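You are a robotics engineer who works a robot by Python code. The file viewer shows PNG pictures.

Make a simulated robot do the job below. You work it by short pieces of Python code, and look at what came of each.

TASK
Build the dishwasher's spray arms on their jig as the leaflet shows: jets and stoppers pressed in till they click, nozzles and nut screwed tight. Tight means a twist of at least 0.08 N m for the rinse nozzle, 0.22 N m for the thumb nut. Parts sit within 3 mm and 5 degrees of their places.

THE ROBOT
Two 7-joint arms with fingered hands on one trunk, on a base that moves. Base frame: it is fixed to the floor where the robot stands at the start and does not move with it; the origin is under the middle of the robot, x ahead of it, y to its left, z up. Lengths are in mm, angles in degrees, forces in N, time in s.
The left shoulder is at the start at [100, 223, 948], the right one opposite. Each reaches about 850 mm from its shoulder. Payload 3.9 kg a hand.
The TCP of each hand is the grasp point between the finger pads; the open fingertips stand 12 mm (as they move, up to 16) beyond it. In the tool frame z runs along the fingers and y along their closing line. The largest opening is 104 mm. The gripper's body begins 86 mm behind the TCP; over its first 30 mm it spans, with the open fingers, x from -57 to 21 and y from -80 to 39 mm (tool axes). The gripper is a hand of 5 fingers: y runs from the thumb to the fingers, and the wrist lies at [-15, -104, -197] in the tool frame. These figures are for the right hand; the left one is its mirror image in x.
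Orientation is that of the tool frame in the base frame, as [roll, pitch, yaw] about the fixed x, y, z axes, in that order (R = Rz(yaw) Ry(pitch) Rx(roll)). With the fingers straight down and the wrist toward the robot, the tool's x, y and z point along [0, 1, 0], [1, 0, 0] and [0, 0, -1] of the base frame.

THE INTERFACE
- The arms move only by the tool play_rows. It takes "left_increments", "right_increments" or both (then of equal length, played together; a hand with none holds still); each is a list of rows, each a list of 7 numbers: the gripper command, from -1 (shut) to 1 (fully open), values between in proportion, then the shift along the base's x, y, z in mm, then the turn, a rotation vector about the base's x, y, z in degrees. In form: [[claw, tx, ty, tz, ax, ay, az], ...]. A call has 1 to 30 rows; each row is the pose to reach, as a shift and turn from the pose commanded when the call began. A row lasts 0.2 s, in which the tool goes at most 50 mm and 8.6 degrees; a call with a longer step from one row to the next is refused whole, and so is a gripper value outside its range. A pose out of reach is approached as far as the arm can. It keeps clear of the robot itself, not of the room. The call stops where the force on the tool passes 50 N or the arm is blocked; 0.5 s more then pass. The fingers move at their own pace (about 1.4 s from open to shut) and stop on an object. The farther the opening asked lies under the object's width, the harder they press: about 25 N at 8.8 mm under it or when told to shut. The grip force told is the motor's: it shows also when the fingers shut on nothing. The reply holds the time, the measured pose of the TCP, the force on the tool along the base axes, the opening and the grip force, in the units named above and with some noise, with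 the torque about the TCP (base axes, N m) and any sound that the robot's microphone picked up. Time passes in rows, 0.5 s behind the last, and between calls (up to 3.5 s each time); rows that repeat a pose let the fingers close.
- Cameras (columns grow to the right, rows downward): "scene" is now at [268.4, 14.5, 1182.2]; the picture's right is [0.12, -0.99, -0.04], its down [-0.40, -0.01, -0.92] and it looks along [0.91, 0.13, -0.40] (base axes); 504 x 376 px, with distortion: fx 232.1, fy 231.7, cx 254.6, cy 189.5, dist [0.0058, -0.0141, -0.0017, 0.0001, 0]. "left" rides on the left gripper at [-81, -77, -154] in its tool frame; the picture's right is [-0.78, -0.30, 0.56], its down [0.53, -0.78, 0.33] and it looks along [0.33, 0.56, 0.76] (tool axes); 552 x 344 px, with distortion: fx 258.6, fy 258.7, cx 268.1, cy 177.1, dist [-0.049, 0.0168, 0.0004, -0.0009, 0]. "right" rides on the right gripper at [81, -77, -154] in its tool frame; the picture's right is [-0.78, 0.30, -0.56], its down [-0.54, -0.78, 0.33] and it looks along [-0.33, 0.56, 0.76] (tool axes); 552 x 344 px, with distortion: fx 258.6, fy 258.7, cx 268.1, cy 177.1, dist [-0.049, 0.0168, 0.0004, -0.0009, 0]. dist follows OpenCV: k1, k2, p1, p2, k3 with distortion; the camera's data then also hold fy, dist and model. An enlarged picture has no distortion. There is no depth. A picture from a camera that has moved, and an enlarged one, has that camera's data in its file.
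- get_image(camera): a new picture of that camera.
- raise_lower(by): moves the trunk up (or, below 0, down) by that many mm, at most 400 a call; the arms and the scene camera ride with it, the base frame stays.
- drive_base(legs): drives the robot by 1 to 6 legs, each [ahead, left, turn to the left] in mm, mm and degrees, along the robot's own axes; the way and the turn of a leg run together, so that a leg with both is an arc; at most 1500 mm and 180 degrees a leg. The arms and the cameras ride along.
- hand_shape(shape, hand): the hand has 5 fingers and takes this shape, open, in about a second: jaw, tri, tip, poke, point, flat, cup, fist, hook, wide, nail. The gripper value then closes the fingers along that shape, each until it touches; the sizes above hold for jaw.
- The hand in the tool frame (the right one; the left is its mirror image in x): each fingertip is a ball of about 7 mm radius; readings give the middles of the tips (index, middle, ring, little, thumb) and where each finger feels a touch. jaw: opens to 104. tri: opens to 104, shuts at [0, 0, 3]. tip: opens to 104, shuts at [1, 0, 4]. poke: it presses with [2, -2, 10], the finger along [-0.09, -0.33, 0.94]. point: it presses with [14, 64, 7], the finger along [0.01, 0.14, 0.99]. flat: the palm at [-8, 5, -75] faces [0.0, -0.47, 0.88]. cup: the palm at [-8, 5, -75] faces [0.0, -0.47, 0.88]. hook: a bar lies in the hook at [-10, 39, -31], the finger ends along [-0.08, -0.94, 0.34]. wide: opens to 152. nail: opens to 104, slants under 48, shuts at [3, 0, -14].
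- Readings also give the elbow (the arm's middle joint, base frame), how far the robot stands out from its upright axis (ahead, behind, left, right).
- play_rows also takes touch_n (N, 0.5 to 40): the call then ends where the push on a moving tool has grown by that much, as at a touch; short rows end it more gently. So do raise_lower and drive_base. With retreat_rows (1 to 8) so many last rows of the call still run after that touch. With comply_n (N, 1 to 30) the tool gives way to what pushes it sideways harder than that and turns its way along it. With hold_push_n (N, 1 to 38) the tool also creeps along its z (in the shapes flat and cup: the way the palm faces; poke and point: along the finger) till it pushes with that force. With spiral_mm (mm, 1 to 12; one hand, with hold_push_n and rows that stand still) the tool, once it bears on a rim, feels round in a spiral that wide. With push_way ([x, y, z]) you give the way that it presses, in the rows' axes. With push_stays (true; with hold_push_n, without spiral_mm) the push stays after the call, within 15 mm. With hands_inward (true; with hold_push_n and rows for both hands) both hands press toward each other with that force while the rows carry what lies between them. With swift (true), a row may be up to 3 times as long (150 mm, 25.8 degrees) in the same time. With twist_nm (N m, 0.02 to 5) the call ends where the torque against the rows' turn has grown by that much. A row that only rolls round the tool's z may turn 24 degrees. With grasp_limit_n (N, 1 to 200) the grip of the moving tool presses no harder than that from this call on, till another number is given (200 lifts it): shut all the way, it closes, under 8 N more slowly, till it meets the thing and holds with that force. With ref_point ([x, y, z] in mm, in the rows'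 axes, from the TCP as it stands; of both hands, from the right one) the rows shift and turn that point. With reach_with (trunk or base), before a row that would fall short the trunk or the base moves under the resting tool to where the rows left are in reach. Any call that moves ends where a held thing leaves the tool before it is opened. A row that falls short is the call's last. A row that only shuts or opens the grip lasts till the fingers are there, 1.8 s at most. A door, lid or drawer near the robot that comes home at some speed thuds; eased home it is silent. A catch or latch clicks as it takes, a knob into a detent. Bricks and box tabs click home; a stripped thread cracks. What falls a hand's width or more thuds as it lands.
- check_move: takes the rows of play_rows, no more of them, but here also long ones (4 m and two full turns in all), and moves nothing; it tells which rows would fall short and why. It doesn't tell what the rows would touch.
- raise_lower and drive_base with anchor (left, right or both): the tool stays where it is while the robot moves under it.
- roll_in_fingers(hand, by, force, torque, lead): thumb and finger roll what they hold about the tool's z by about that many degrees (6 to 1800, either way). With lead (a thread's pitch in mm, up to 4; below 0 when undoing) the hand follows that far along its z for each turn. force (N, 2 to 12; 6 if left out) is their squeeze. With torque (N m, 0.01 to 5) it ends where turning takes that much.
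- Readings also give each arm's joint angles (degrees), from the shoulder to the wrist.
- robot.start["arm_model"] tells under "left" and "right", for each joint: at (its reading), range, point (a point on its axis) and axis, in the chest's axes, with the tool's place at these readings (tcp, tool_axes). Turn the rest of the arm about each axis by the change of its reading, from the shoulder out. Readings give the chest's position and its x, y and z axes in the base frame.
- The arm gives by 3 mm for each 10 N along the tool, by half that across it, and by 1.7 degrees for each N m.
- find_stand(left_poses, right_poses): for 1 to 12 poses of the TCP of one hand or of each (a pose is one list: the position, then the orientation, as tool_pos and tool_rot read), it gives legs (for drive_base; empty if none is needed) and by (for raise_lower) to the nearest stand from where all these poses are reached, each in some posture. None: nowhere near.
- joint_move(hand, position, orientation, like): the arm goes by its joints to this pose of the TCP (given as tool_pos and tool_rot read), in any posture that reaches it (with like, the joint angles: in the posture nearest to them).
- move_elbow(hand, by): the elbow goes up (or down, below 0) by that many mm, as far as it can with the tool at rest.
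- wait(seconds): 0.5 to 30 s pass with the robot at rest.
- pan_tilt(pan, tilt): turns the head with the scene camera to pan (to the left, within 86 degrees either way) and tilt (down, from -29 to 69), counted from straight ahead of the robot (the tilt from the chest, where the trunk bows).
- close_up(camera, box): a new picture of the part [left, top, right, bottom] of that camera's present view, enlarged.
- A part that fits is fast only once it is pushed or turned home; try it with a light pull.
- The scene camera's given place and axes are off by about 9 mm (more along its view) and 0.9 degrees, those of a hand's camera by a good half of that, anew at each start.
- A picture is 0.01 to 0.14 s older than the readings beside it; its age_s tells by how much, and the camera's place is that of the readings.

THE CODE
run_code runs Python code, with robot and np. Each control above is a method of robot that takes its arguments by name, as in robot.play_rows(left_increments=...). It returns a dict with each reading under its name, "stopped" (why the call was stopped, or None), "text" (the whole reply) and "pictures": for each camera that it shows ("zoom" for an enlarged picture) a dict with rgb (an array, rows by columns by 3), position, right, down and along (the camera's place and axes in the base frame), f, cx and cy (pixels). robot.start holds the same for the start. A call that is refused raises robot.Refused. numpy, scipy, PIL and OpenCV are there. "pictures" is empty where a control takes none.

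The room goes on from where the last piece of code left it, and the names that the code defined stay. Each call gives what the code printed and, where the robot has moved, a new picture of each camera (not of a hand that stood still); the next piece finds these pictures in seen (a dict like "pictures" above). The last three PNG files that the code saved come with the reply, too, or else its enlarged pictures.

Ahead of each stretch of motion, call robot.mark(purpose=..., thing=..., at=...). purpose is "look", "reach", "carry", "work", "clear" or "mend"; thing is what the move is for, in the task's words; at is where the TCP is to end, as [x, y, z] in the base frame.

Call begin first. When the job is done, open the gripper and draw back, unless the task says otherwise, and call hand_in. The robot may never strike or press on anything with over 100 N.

Request:
begin()

```text
The code runs in /workdir/runs/start0.
time: 0.0
left_tool_pos: [396.9, 247.1, 1181.0]
left_tool_rot: [-179.9, 0.1, 90.0]
left_wrist_force: [0.5, -0.2, 0.0]
left_ft_torque: [0.02, 0.02, 0.04]
left_finger_gap: 103.7
left_gripper_force: 0.0
left_shape: jaw
left_fingertips: [[-5.9, 57.8, 3.4], [11.3, 58.9, 3.7], [27.1, 59.9, -1.0], [43.3, 57.0, -19.1], [0.2, -59.3, 2.6]]
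left_joint angles: [168.4, 47.4, -80.9, 90.3, 107.2, -115.2, 48.1]
left_elbow: [214.1, 449.4, 1155.3]
right_tool_pos: [433.7, -54.9, 1248.8]
right_tool_rot: [-179.9, 0.0, 90.0]
right_wrist_force: [0.7, 0.0, 0.2]
right_ft_torque: [-0.01, 0.0, 0.0]
right_finger_gap: 103.6
right_gripper_force: 0.0
right_shape: jaw
right_fingertips: [[5.6, 58.3, 3.2], [-11.1, 58.4, 4.4], [-27.7, 59.6, 0.2], [-42.7, 56.7, -18.9], [0.4, -59.3, 2.3]]
right_joint angles: [168.3, 12.0, -78.2, 58.5, 101.8, -115.2, 51.5]
right_elbow: [260.0, -268.2, 1229.6]
trunk travel left (down, up): [-90.0, 302.0]
robot x, y, heading: [-2.8, -0.9, -0.2]
stands out: [509.0, 449.0, 524.0, 346.0]
chest position: [63.8, 0.6, 960.2]
chest axes: [[0.9482, -0.0003, -0.3177], [0.0, 1.0, -0.0011], [0.3177, 0.001, 0.9482]]
head pan, tilt: [7.3, 5.2]
at 0 s; pictures: scene, right, left
```

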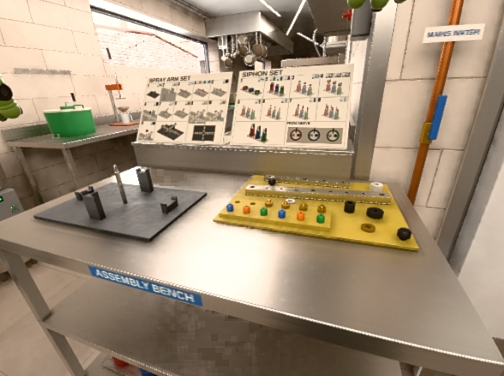

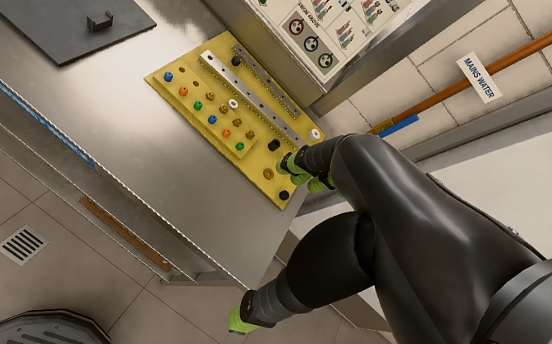

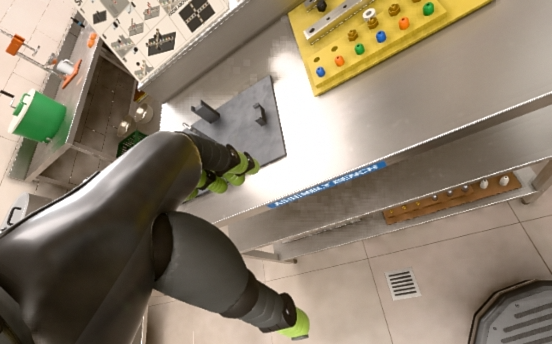

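```python
from PIL import Image
import cv2
def save(p,name,scale=1):
    im=Image.fromarray(np.asarray(p['rgb']).astype(np.uint8))
    if scale!=1: im=im.resize((int(im.width*scale),int(im.height*scale)),Image.LANCZOS)
    im.save(name)
r=robot.close_up(camera='scene',box=[135,65,240,150]); print(r['text']); print({k:(v if k!='rgb' else v.shape) for k,v in r['pictures']['zoom'].items()})
save(r['pictures']['zoom'],'a.png',2)
r=robot.close_up(camera='scene',box=[230,60,360,155]);save(r['pictures']['zoom'],'b.png',2)
r=robot.close_up(camera='scene',box=[210,150,425,270]);save(r['pictures']['zoom'],'c.png',2)
print(robot.start.keys()); print(robot.start['arm_model'])
```

```text
4.43 times; it has an f, cx and cy of its own
{'position': array([ 268.4,   14.5, 1182.2]), 'right': array([ 0.12  , -0.992 , -0.0391]), 'down': array([-0.4018, -0.0125, -0.9157]), 'along': array([ 0.9078,  0.1256, -0.4001]), 'f': 1027.5, 'cx': 548.7, 'cy': 550.7, 'age_s': 0.129, 'rgb': (376, 504, 3)}
dict_keys(['stopped', 'text', 'time', 'left_tool_pos', 'left_tool_rot', 'left_wrist_force', 'left_ft_torque', 'left_finger_gap', 'left_gripper_force', 'left_shape', 'left_fingertips', 'left_joint angles', 'left_elbow', 'right_tool_pos', 'right_tool_rot', 'right_wrist_force', 'right_ft_torque', 'right_finger_gap', 'right_gripper_force', 'right_shape', 'right_fingertips', 'right_joint angles', 'right_elbow', 'trunk travel left (down, up)', 'robot x, y, heading', 'stands out', 'chest position', 'chest axes', 'head pan, tilt', 'pictures', 'arm_model'])
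{'left': {'at': [168.4, 47.36, -80.95, 90.34, 107.15, -115.24, 48.14], 'range': [[-66.0, 170.0], [-23.0, 147.0], [-147.0, 147.0], [2.0, 144.0], [-164.0, 164.0], [-115.0, 115.0], [-172.0, 172.0]], 'point': [[38.0, 152.5, 0.4], [38.0, 222.0, 0.4], [51.2, 294.3, 65.7], [81.9, 449.4, 233.0], [83.7, 398.8, 317.8], [81.6, 260.2, 469.7], [127.0, 260.3, 438.6]], 'axis': [[0.0003, -1.0, -0.001], [-0.9799, -0.0005, 0.1993], [-0.1348, -0.735, -0.6645], [0.9908, -0.1061, -0.0835], [0.0099, 0.674, -0.7387], [-0.4209, -0.6673, -0.6145], [-0.8247, -0.0007, 0.5656]], 'slides': [False, False, False, False, False, False, False], 'tcp': [243.4, 245.4, 316.0], 'tool_axes': [[-0.0006, 1.0, 0.0005], [0.948, 0.0004, 0.3182], [0.3182, 0.0006, -0.948]]}, 'right': {'at': [168.28, 12.01, -78.24, 58.49, 101.79, -115.23, 51.49], 'range': [[-66.0, 170.0], [-23.0, 147.0], [-147.0, 147.0], [2.0, 144.0], [-164.0, 164.0], [-115.0, 115.0], [-172.0, 172.0]], 'point': [[38.1, -154.6, 0.0], [38.1, -224.1, 0.0], [57.5, -244.6, 94.1], [99.5, -273.4, 318.6], [101.4, -218.6, 400.8], [94.7, -73.2, 546.1], [140.0, -73.1, 514.9]], 'axis': [[0.0003, -1.0, -0.001], [0.9795, 0.0005, -0.2014], [0.197, -0.209, 0.9579], [-0.9674, -0.1999, 0.1554], [-0.0326, 0.7069, 0.7066], [0.4435, -0.6233, 0.644], [0.8241, 0.0012, -0.5664]], 'slides': [False, False, False, False, False, False, False], 'tcp': [256.3, -57.9, 392.2], 'tool_axes': [[-0.0005, 1.0, 0.0014], [0.9483, 0.0, 0.3173], [0.3173, 0.0014, -0.9483]]}}
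at 0 s; pictures: a.png, b.png, c.png
```

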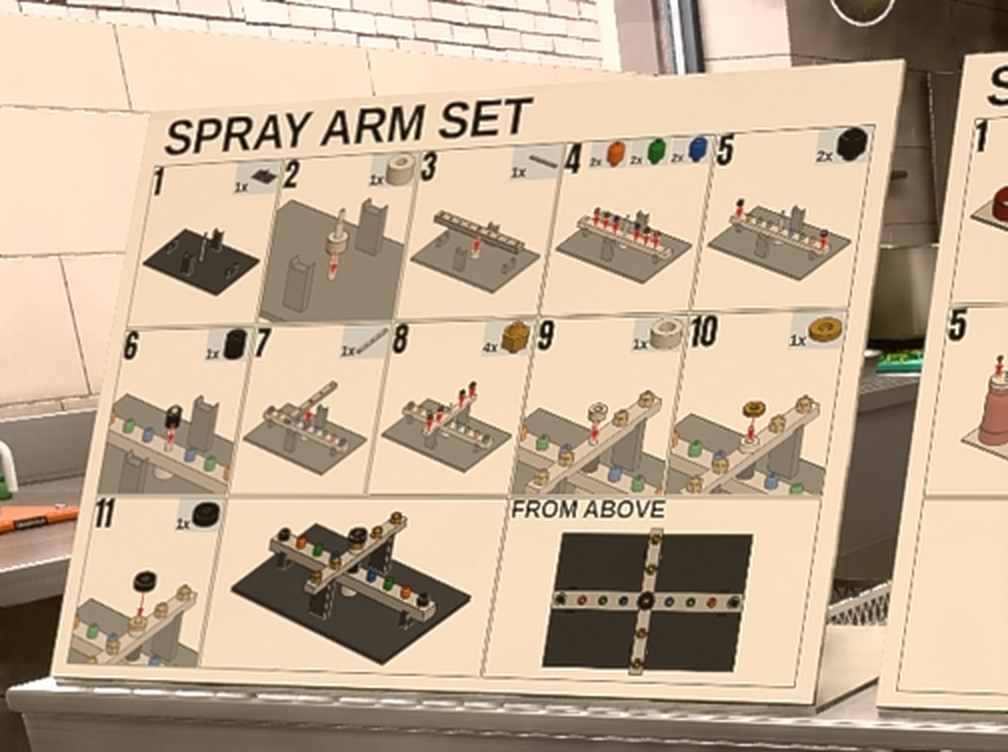

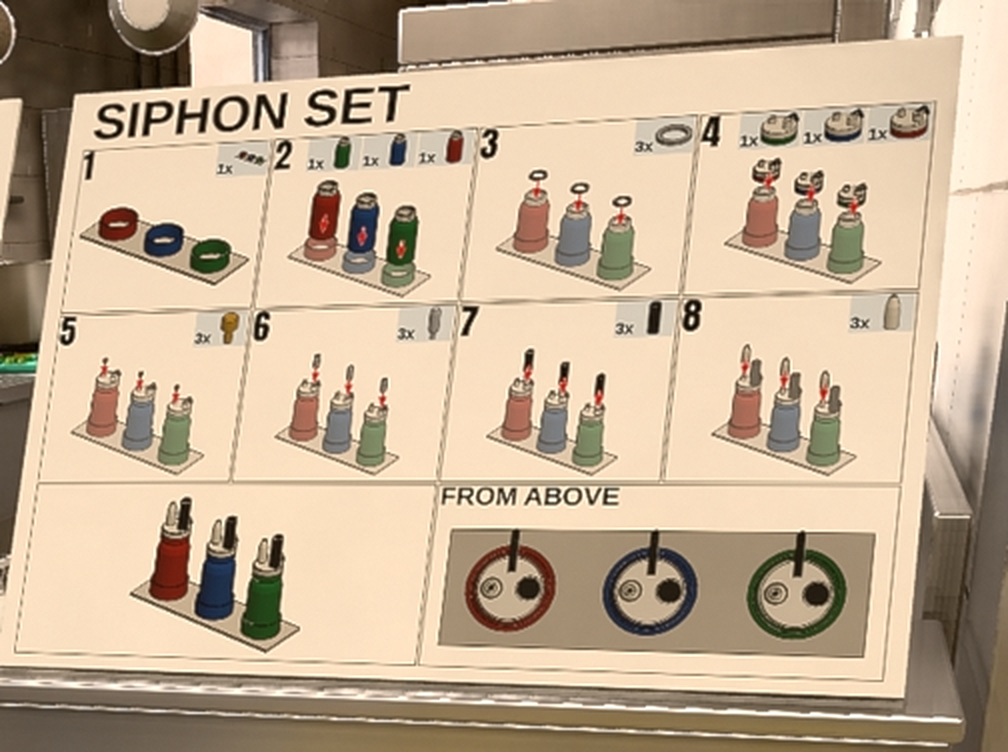

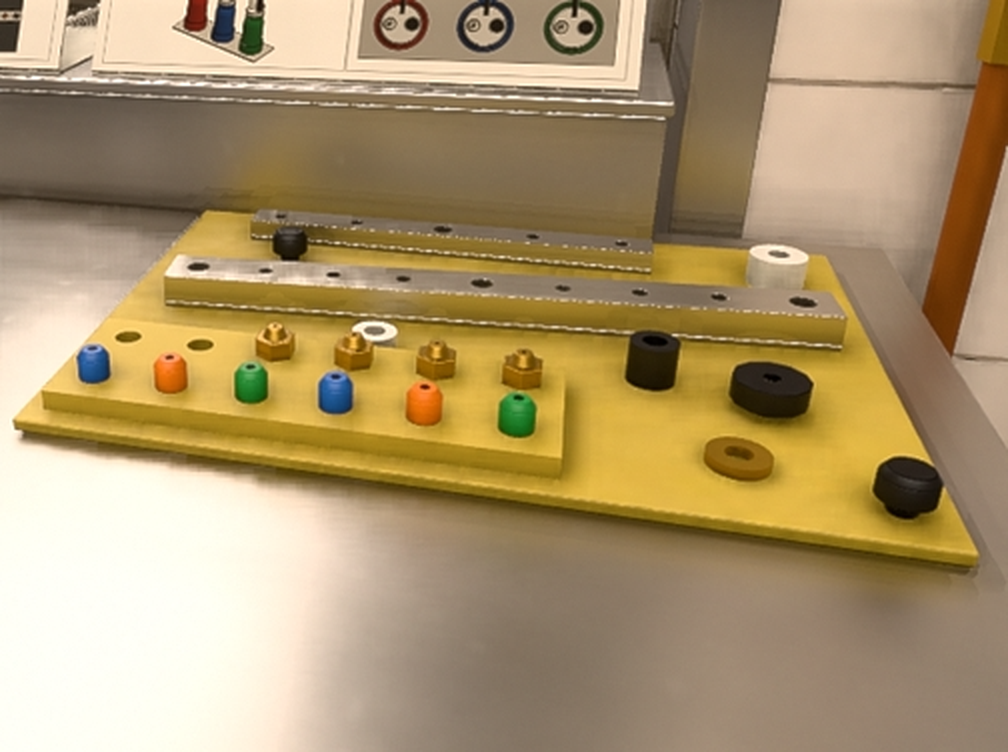

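```python
r=robot.close_up(camera='scene',box=[142,78,192,115]);save(r['pictures']['zoom'],'a.png',2.5)
r=robot.close_up(camera='scene',box=[182,74,232,111]);save(r['pictures']['zoom'],'b.png',2.5)
r=robot.close_up(camera='scene',box=[160,108,228,148]);save(r['pictures']['zoom'],'c.png',2.5)
print(r['text'])
```

```text
7.41 times; it has an f, cx and cy of its own
at 0 s; pictures: a.png, b.png, c.png
```

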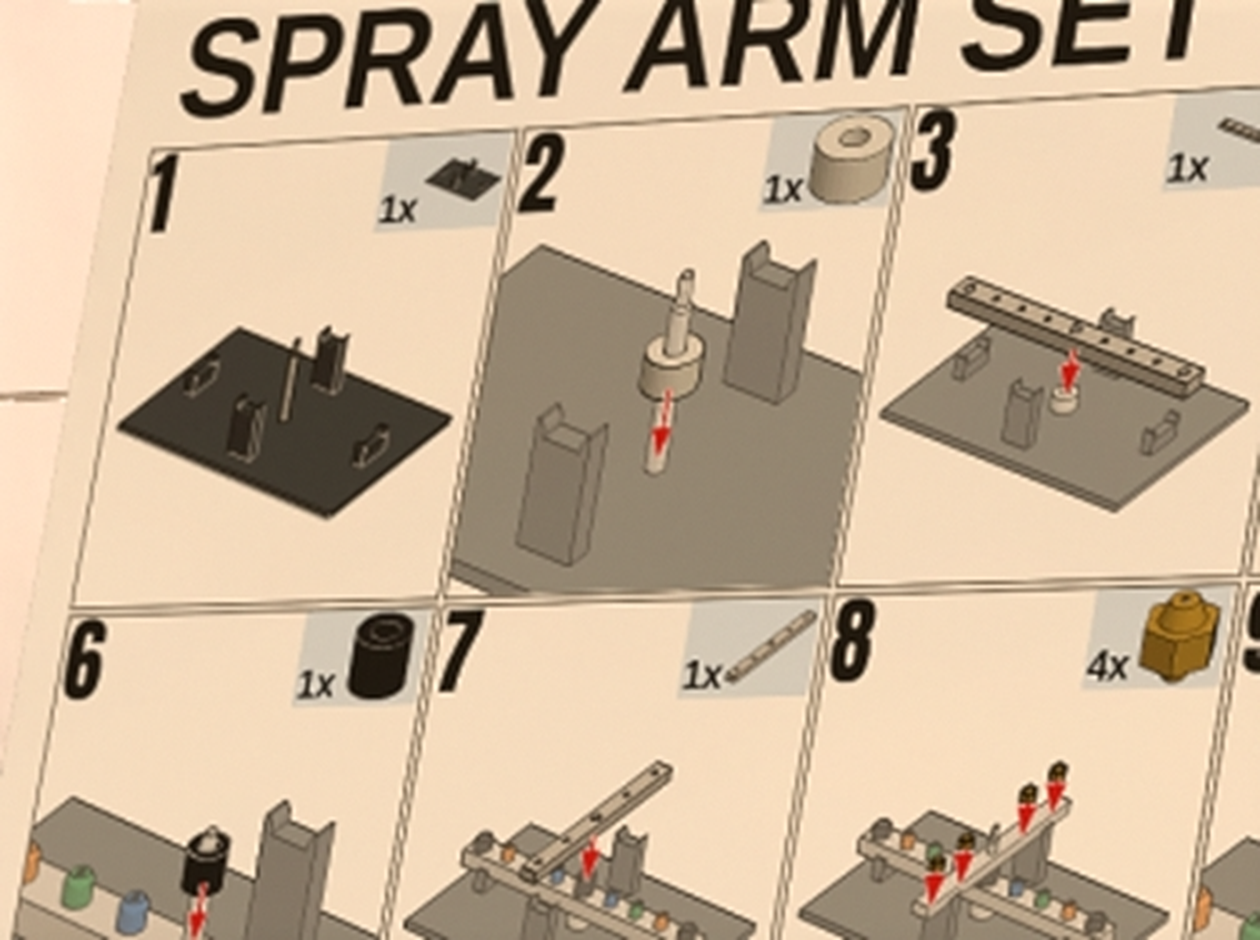

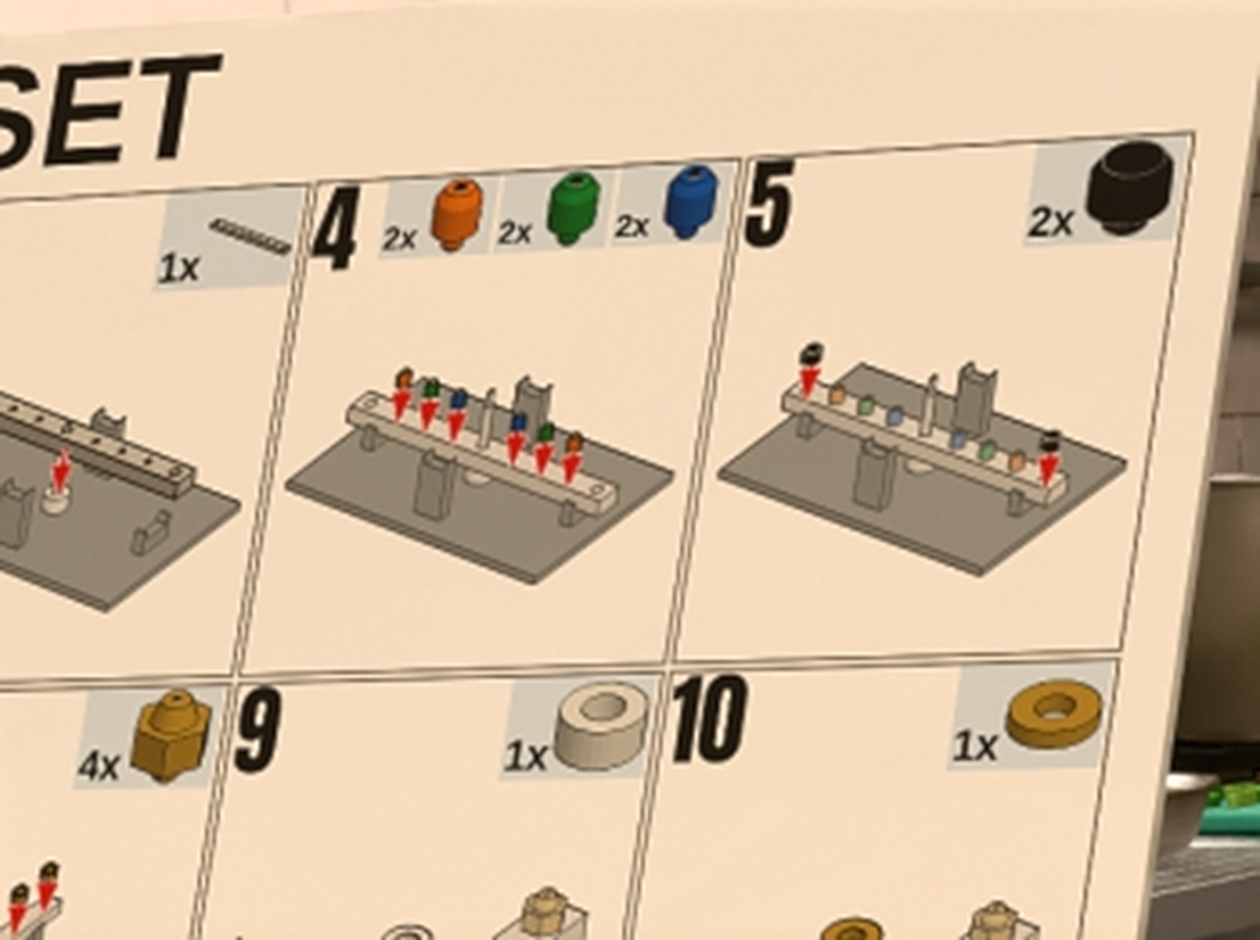

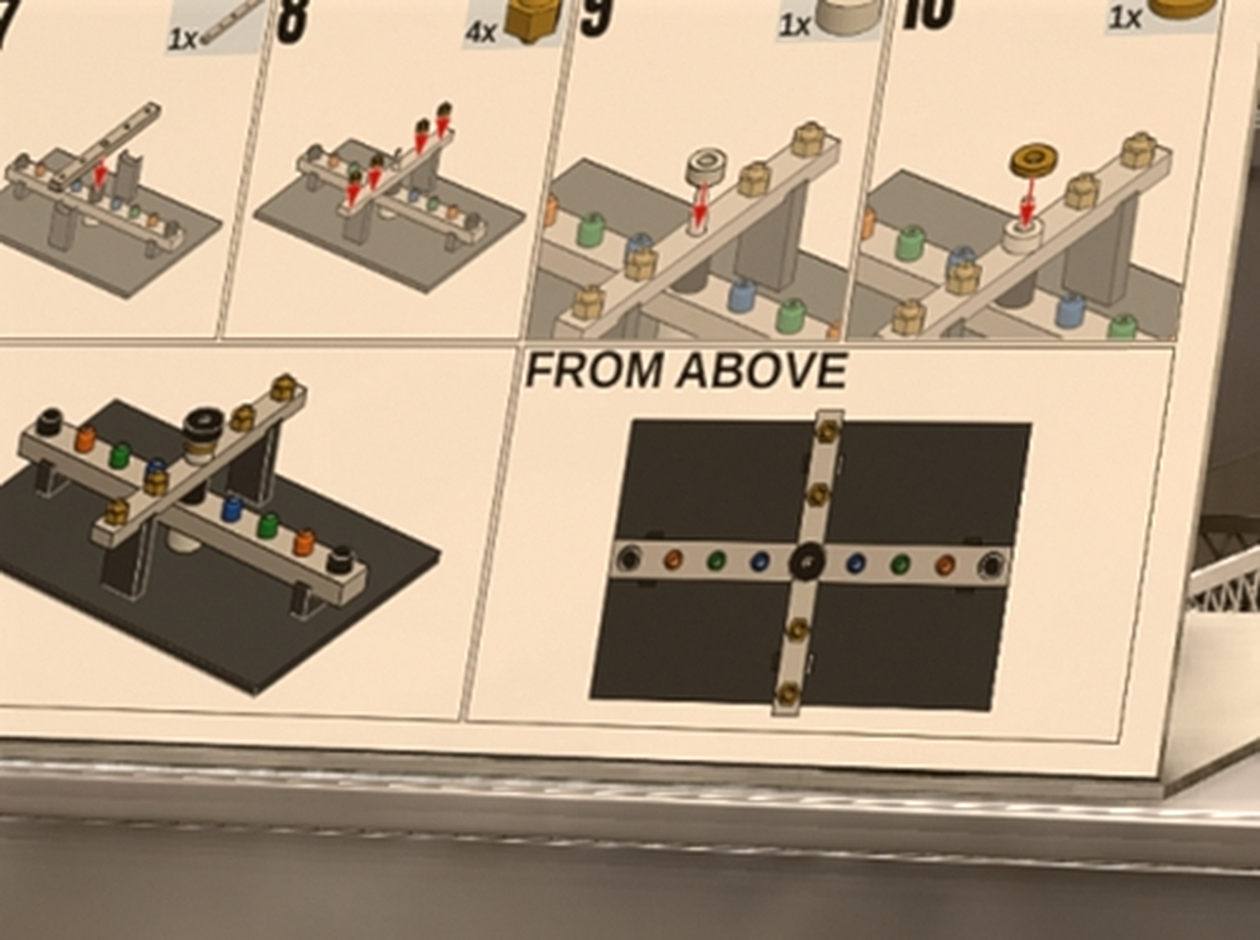

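```python
r=robot.close_up(camera='scene',box=[137,98,187,145]);save(r['pictures']['zoom'],'a.png',2.5)
r=robot.close_up(camera='scene',box=[25,140,215,260]);save(r['pictures']['zoom'],'b.png',2.5)
r=robot.close_up(camera='right',box=[130,15,340,220]);save(r['pictures']['zoom'],'c.png',2.5)
print(r['text'])
```

```text
1.65 times; it has an f, cx and cy of its own
at 0 s; pictures: a.png, b.png, c.png
```

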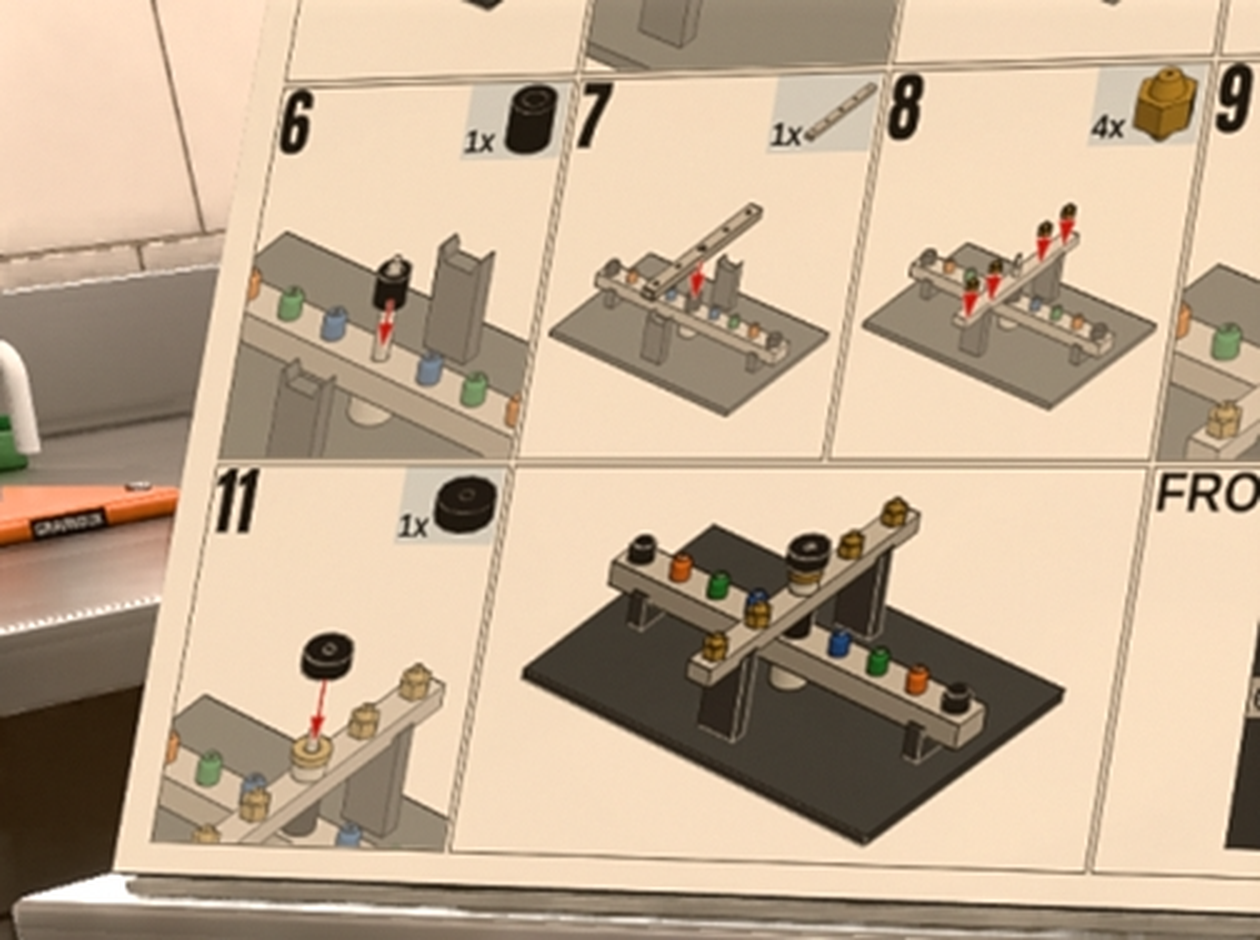

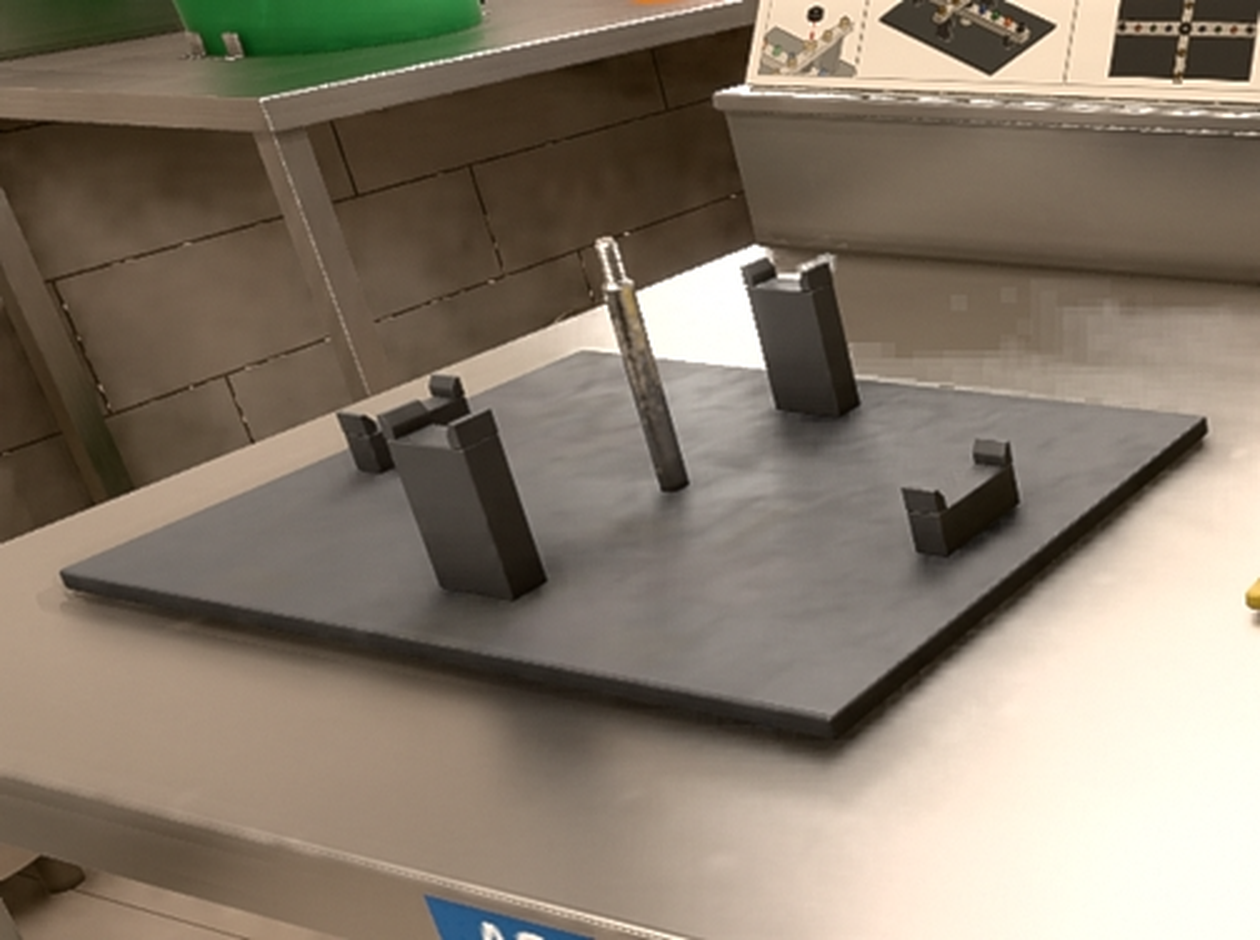

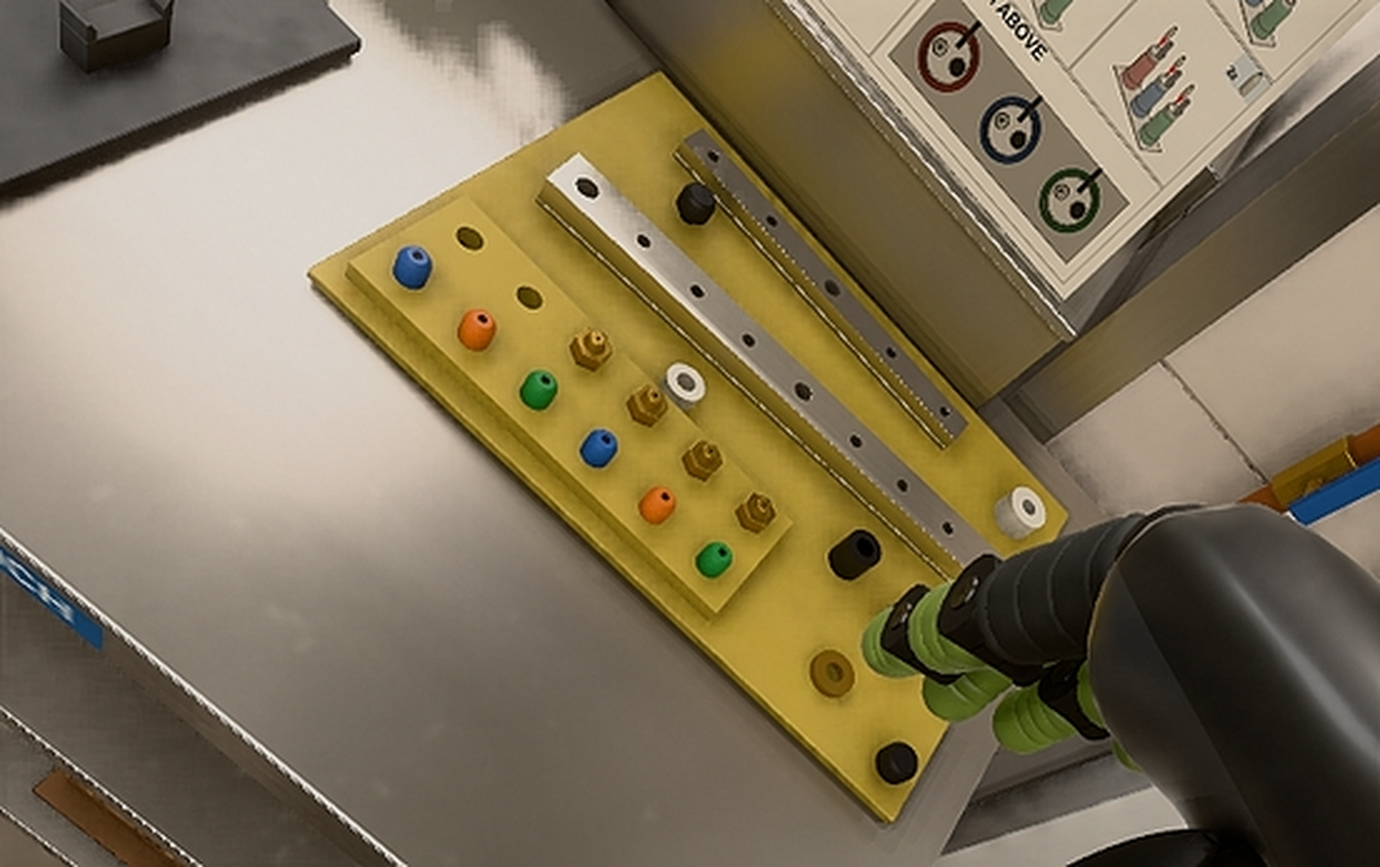

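```python
import pickle, os
from scipy.spatial.transform import Rotation as Rot
from PIL import ImageDraw
np.set_printoptions(precision=2,suppress=True,linewidth=160)
PICS={}
STATE={'r':robot.start}
def zoom(cam,box,name,scale=2,file=None):
    r=robot.close_up(camera=cam,box=box)
    p=dict(r['pictures']['zoom']); p['cam']=cam; p['scale']=scale; p['state']={k:v for k,v in STATE['r'].items() if k not in('pictures','arm_model')}
    PICS[name]=p
    save(p,file or name+'.png',scale)
    return p
def ray(p,u,v):
    s=p.get('scale',1)
    u=(u+0.5)/s-0.5; v=(v+0.5)/s-0.5
    d=np.array(p['along'])+(u-p['cx'])/p['f']*np.array(p['right'])+(v-p['cy'])/p['f']*np.array(p['down'])
    return np.array(p['position'],float),d/np.linalg.norm(d)
def tri(obs):
    A=np.zeros((3,3));b=np.zeros(3);rs=[]
    for n,u,v in obs:
        o,d=ray(PICS[n],u,v);M=np.eye(3)-np.outer(d,d);A+=M;b+=M@o;rs.append((o,M))
    x=np.linalg.solve(A,b)
    return x,[round(float(np.linalg.norm(M@(x-o))),1) for o,M in rs]
def onz(n,u,v,z):
    o,d=ray(PICS[n],u,v);return o+d*(z-o[2])/d[2]
for k,p in robot.start['pictures'].items(): print(k,{a:b for a,b in p.items() if a!='rgb'})
zoom('left',[165,60,300,190],'L0j',2.5)
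zoom('left',[285,0,445,100],'L0t',2.5)
zoom('right',[25,0,160,75],'R0j',2.5)
print(robot.get_image(camera='scene').keys())
```

```text
scene {'position': array([ 268.4,   14.5, 1182.2]), 'right': array([ 0.12, -0.99, -0.04]), 'down': array([-0.4 , -0.01, -0.92]), 'along': array([ 0.91,  0.13, -0.4 ]), 'f': 232.1, 'cx': 254.6, 'cy': 189.5, 'fy': 231.7, 'dist': array([ 0.01, -0.01, -0.  ,  0.  ,  0.  ]), 'model': 'radial', 'age_s': 0.129}
right {'position': array([ 356.8,   26.1, 1403.6]), 'right': array([ 0.3 , -0.77,  0.56]), 'down': array([-0.78, -0.54, -0.33]), 'along': array([ 0.55, -0.34, -0.76]), 'f': 258.6, 'cx': 268.1, 'cy': 177.1, 'fy': 258.7, 'dist': array([-0.05,  0.02,  0.  , -0.  ,  0.  ]), 'model': 'radial', 'age_s': 0.109}
left {'position': array([ 319.9,  167.3, 1335.9]), 'right': array([-0.3 , -0.78, -0.55]), 'down': array([-0.78,  0.53, -0.33]), 'along': array([ 0.55,  0.33, -0.76]), 'f': 258.6, 'cx': 268.1, 'cy': 177.1, 'fy': 258.7, 'dist': array([-0.05,  0.02,  0.  , -0.  ,  0.  ]), 'model': 'radial', 'age_s': 0.113}
dict_keys(['stopped', 'text', 'taken', 'pictures'])
at 0 s; pictures: L0j.png, L0t.png, R0j.png
```

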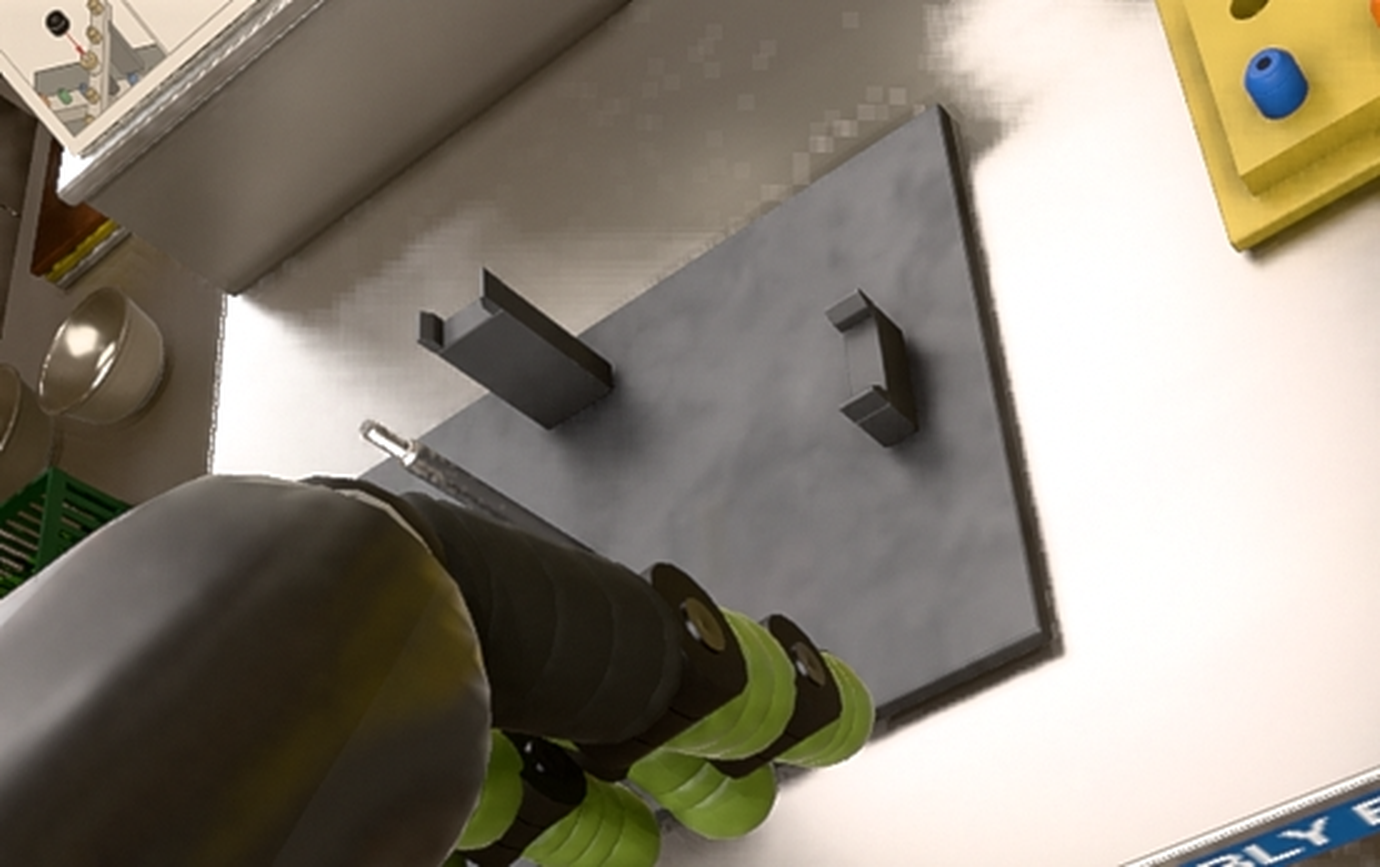

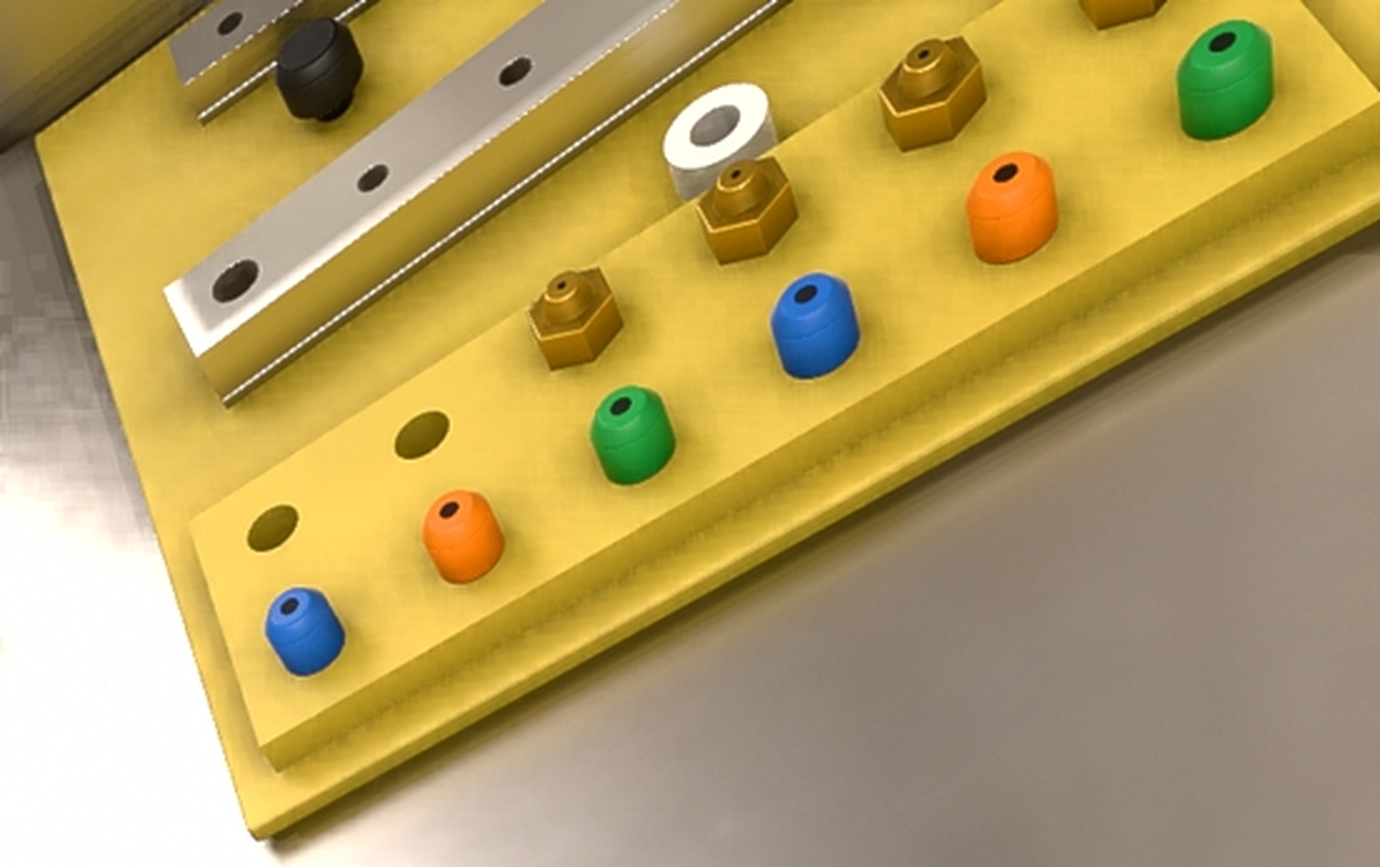

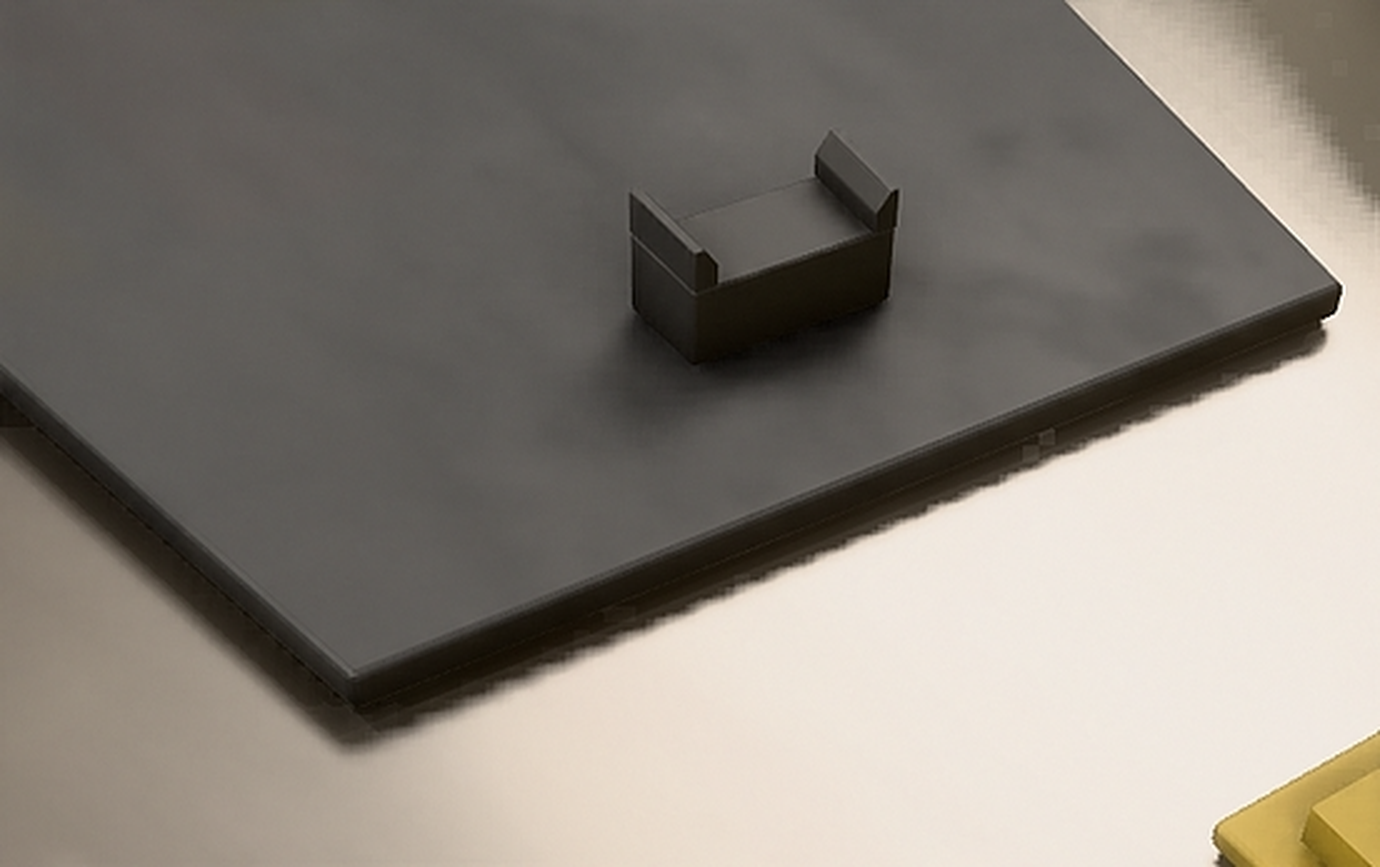

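```python
zoom('right',[140,35,265,135],'R0a',2.5)
zoom('right',[200,100,335,215],'R0b',2.5)
zoom('scene',[212,170,312,240],'S0a',2.5)
```

```text
at 0 s; pictures: R0a.png, R0b.png, S0a.png
```

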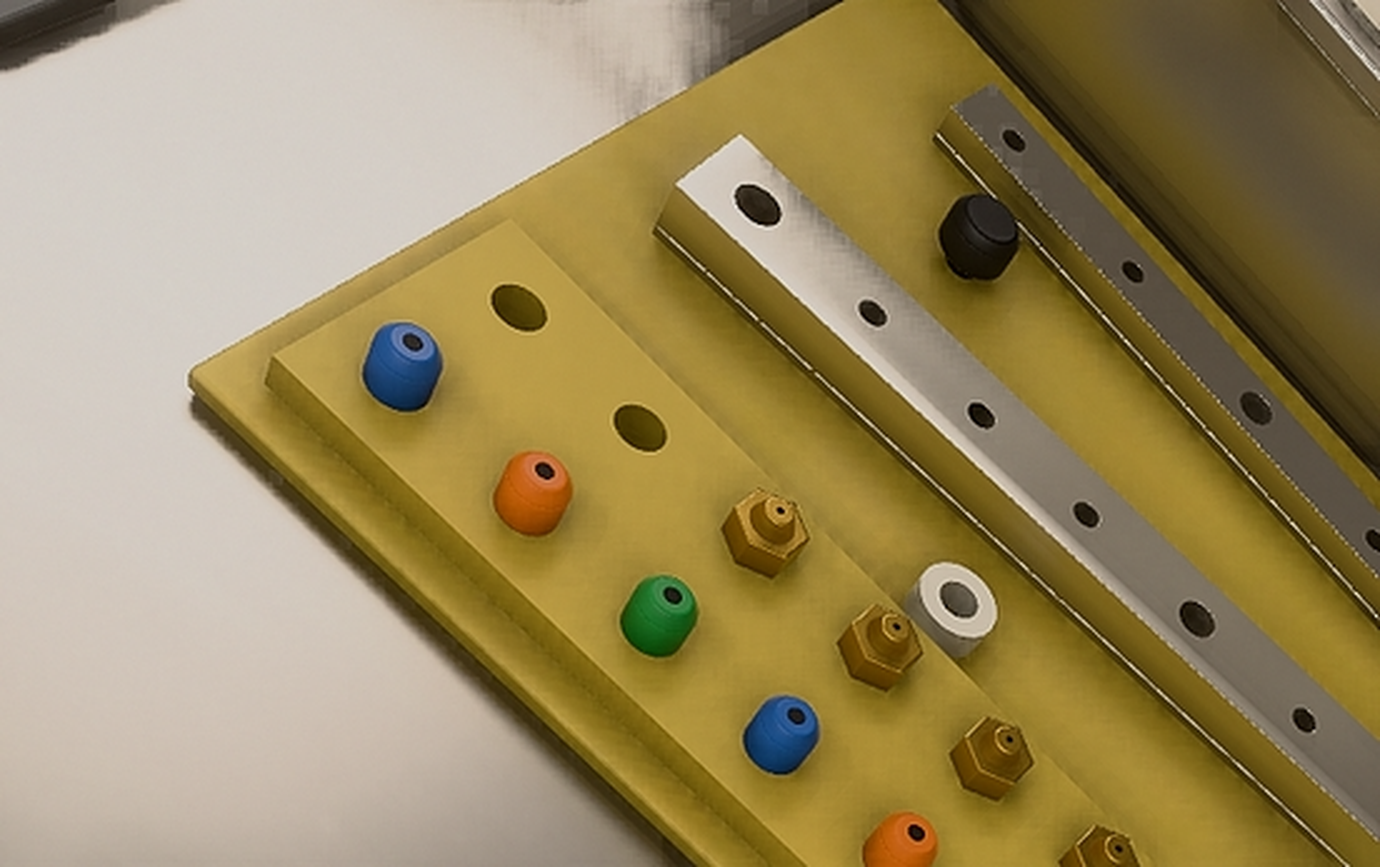

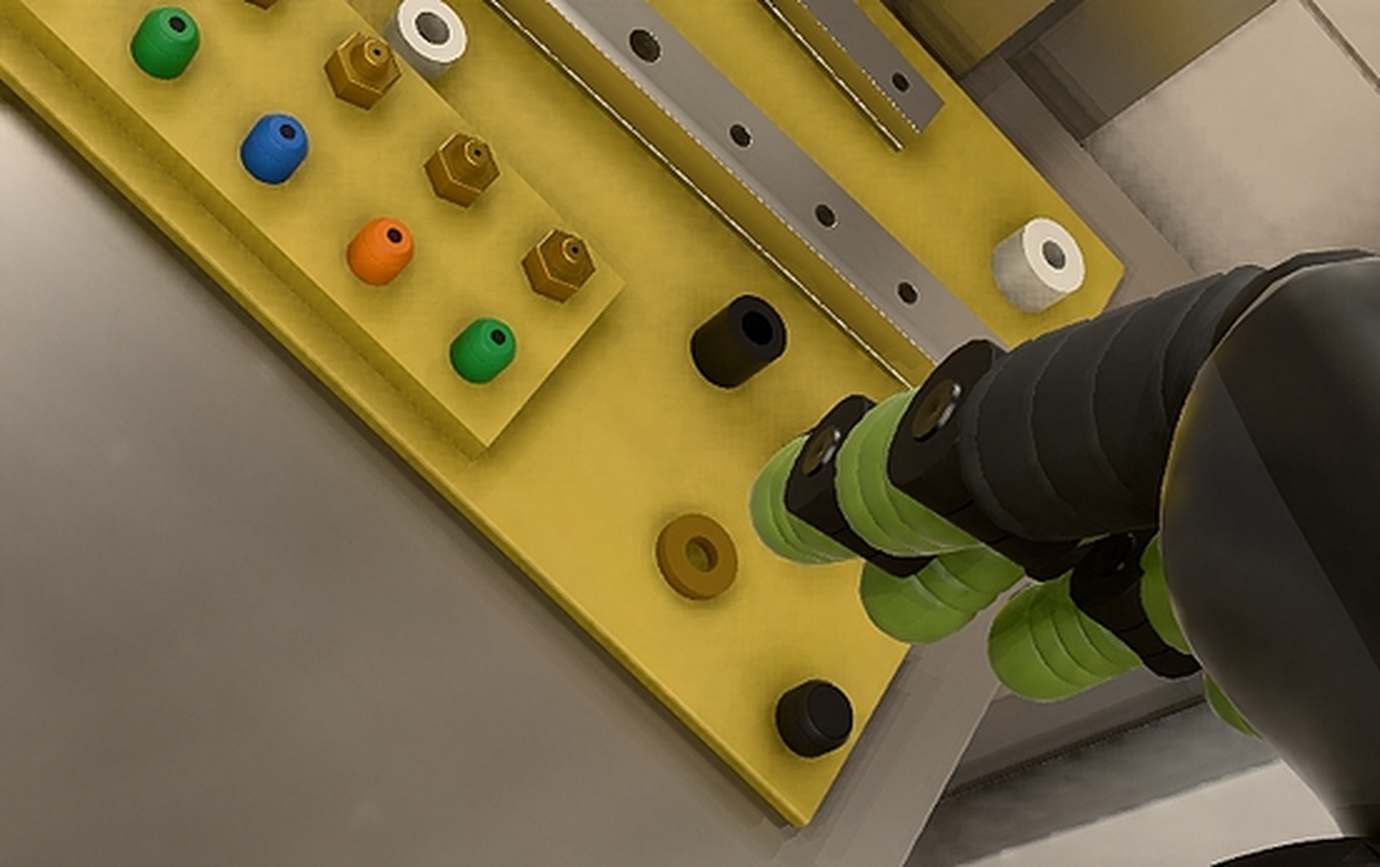

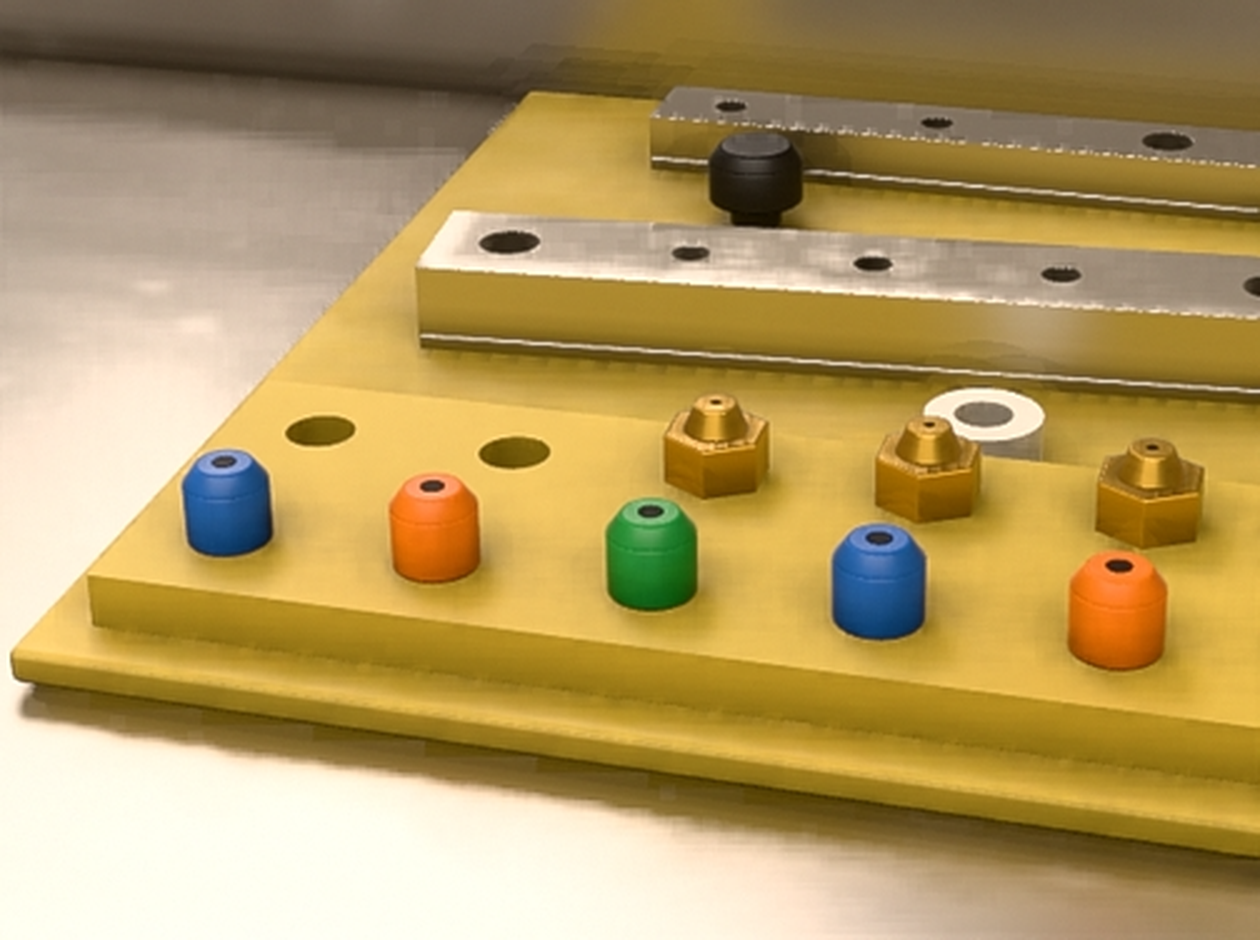

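```python
zoom('scene',[305,172,422,255],'S0b',2.5)
zoom('scene',[30,155,140,238],'S0c',2.5)
zoom('scene',[105,160,215,245],'S0d',2.5)
```

```text
at 0 s; pictures: S0b.png, S0c.png, S0d.png
```

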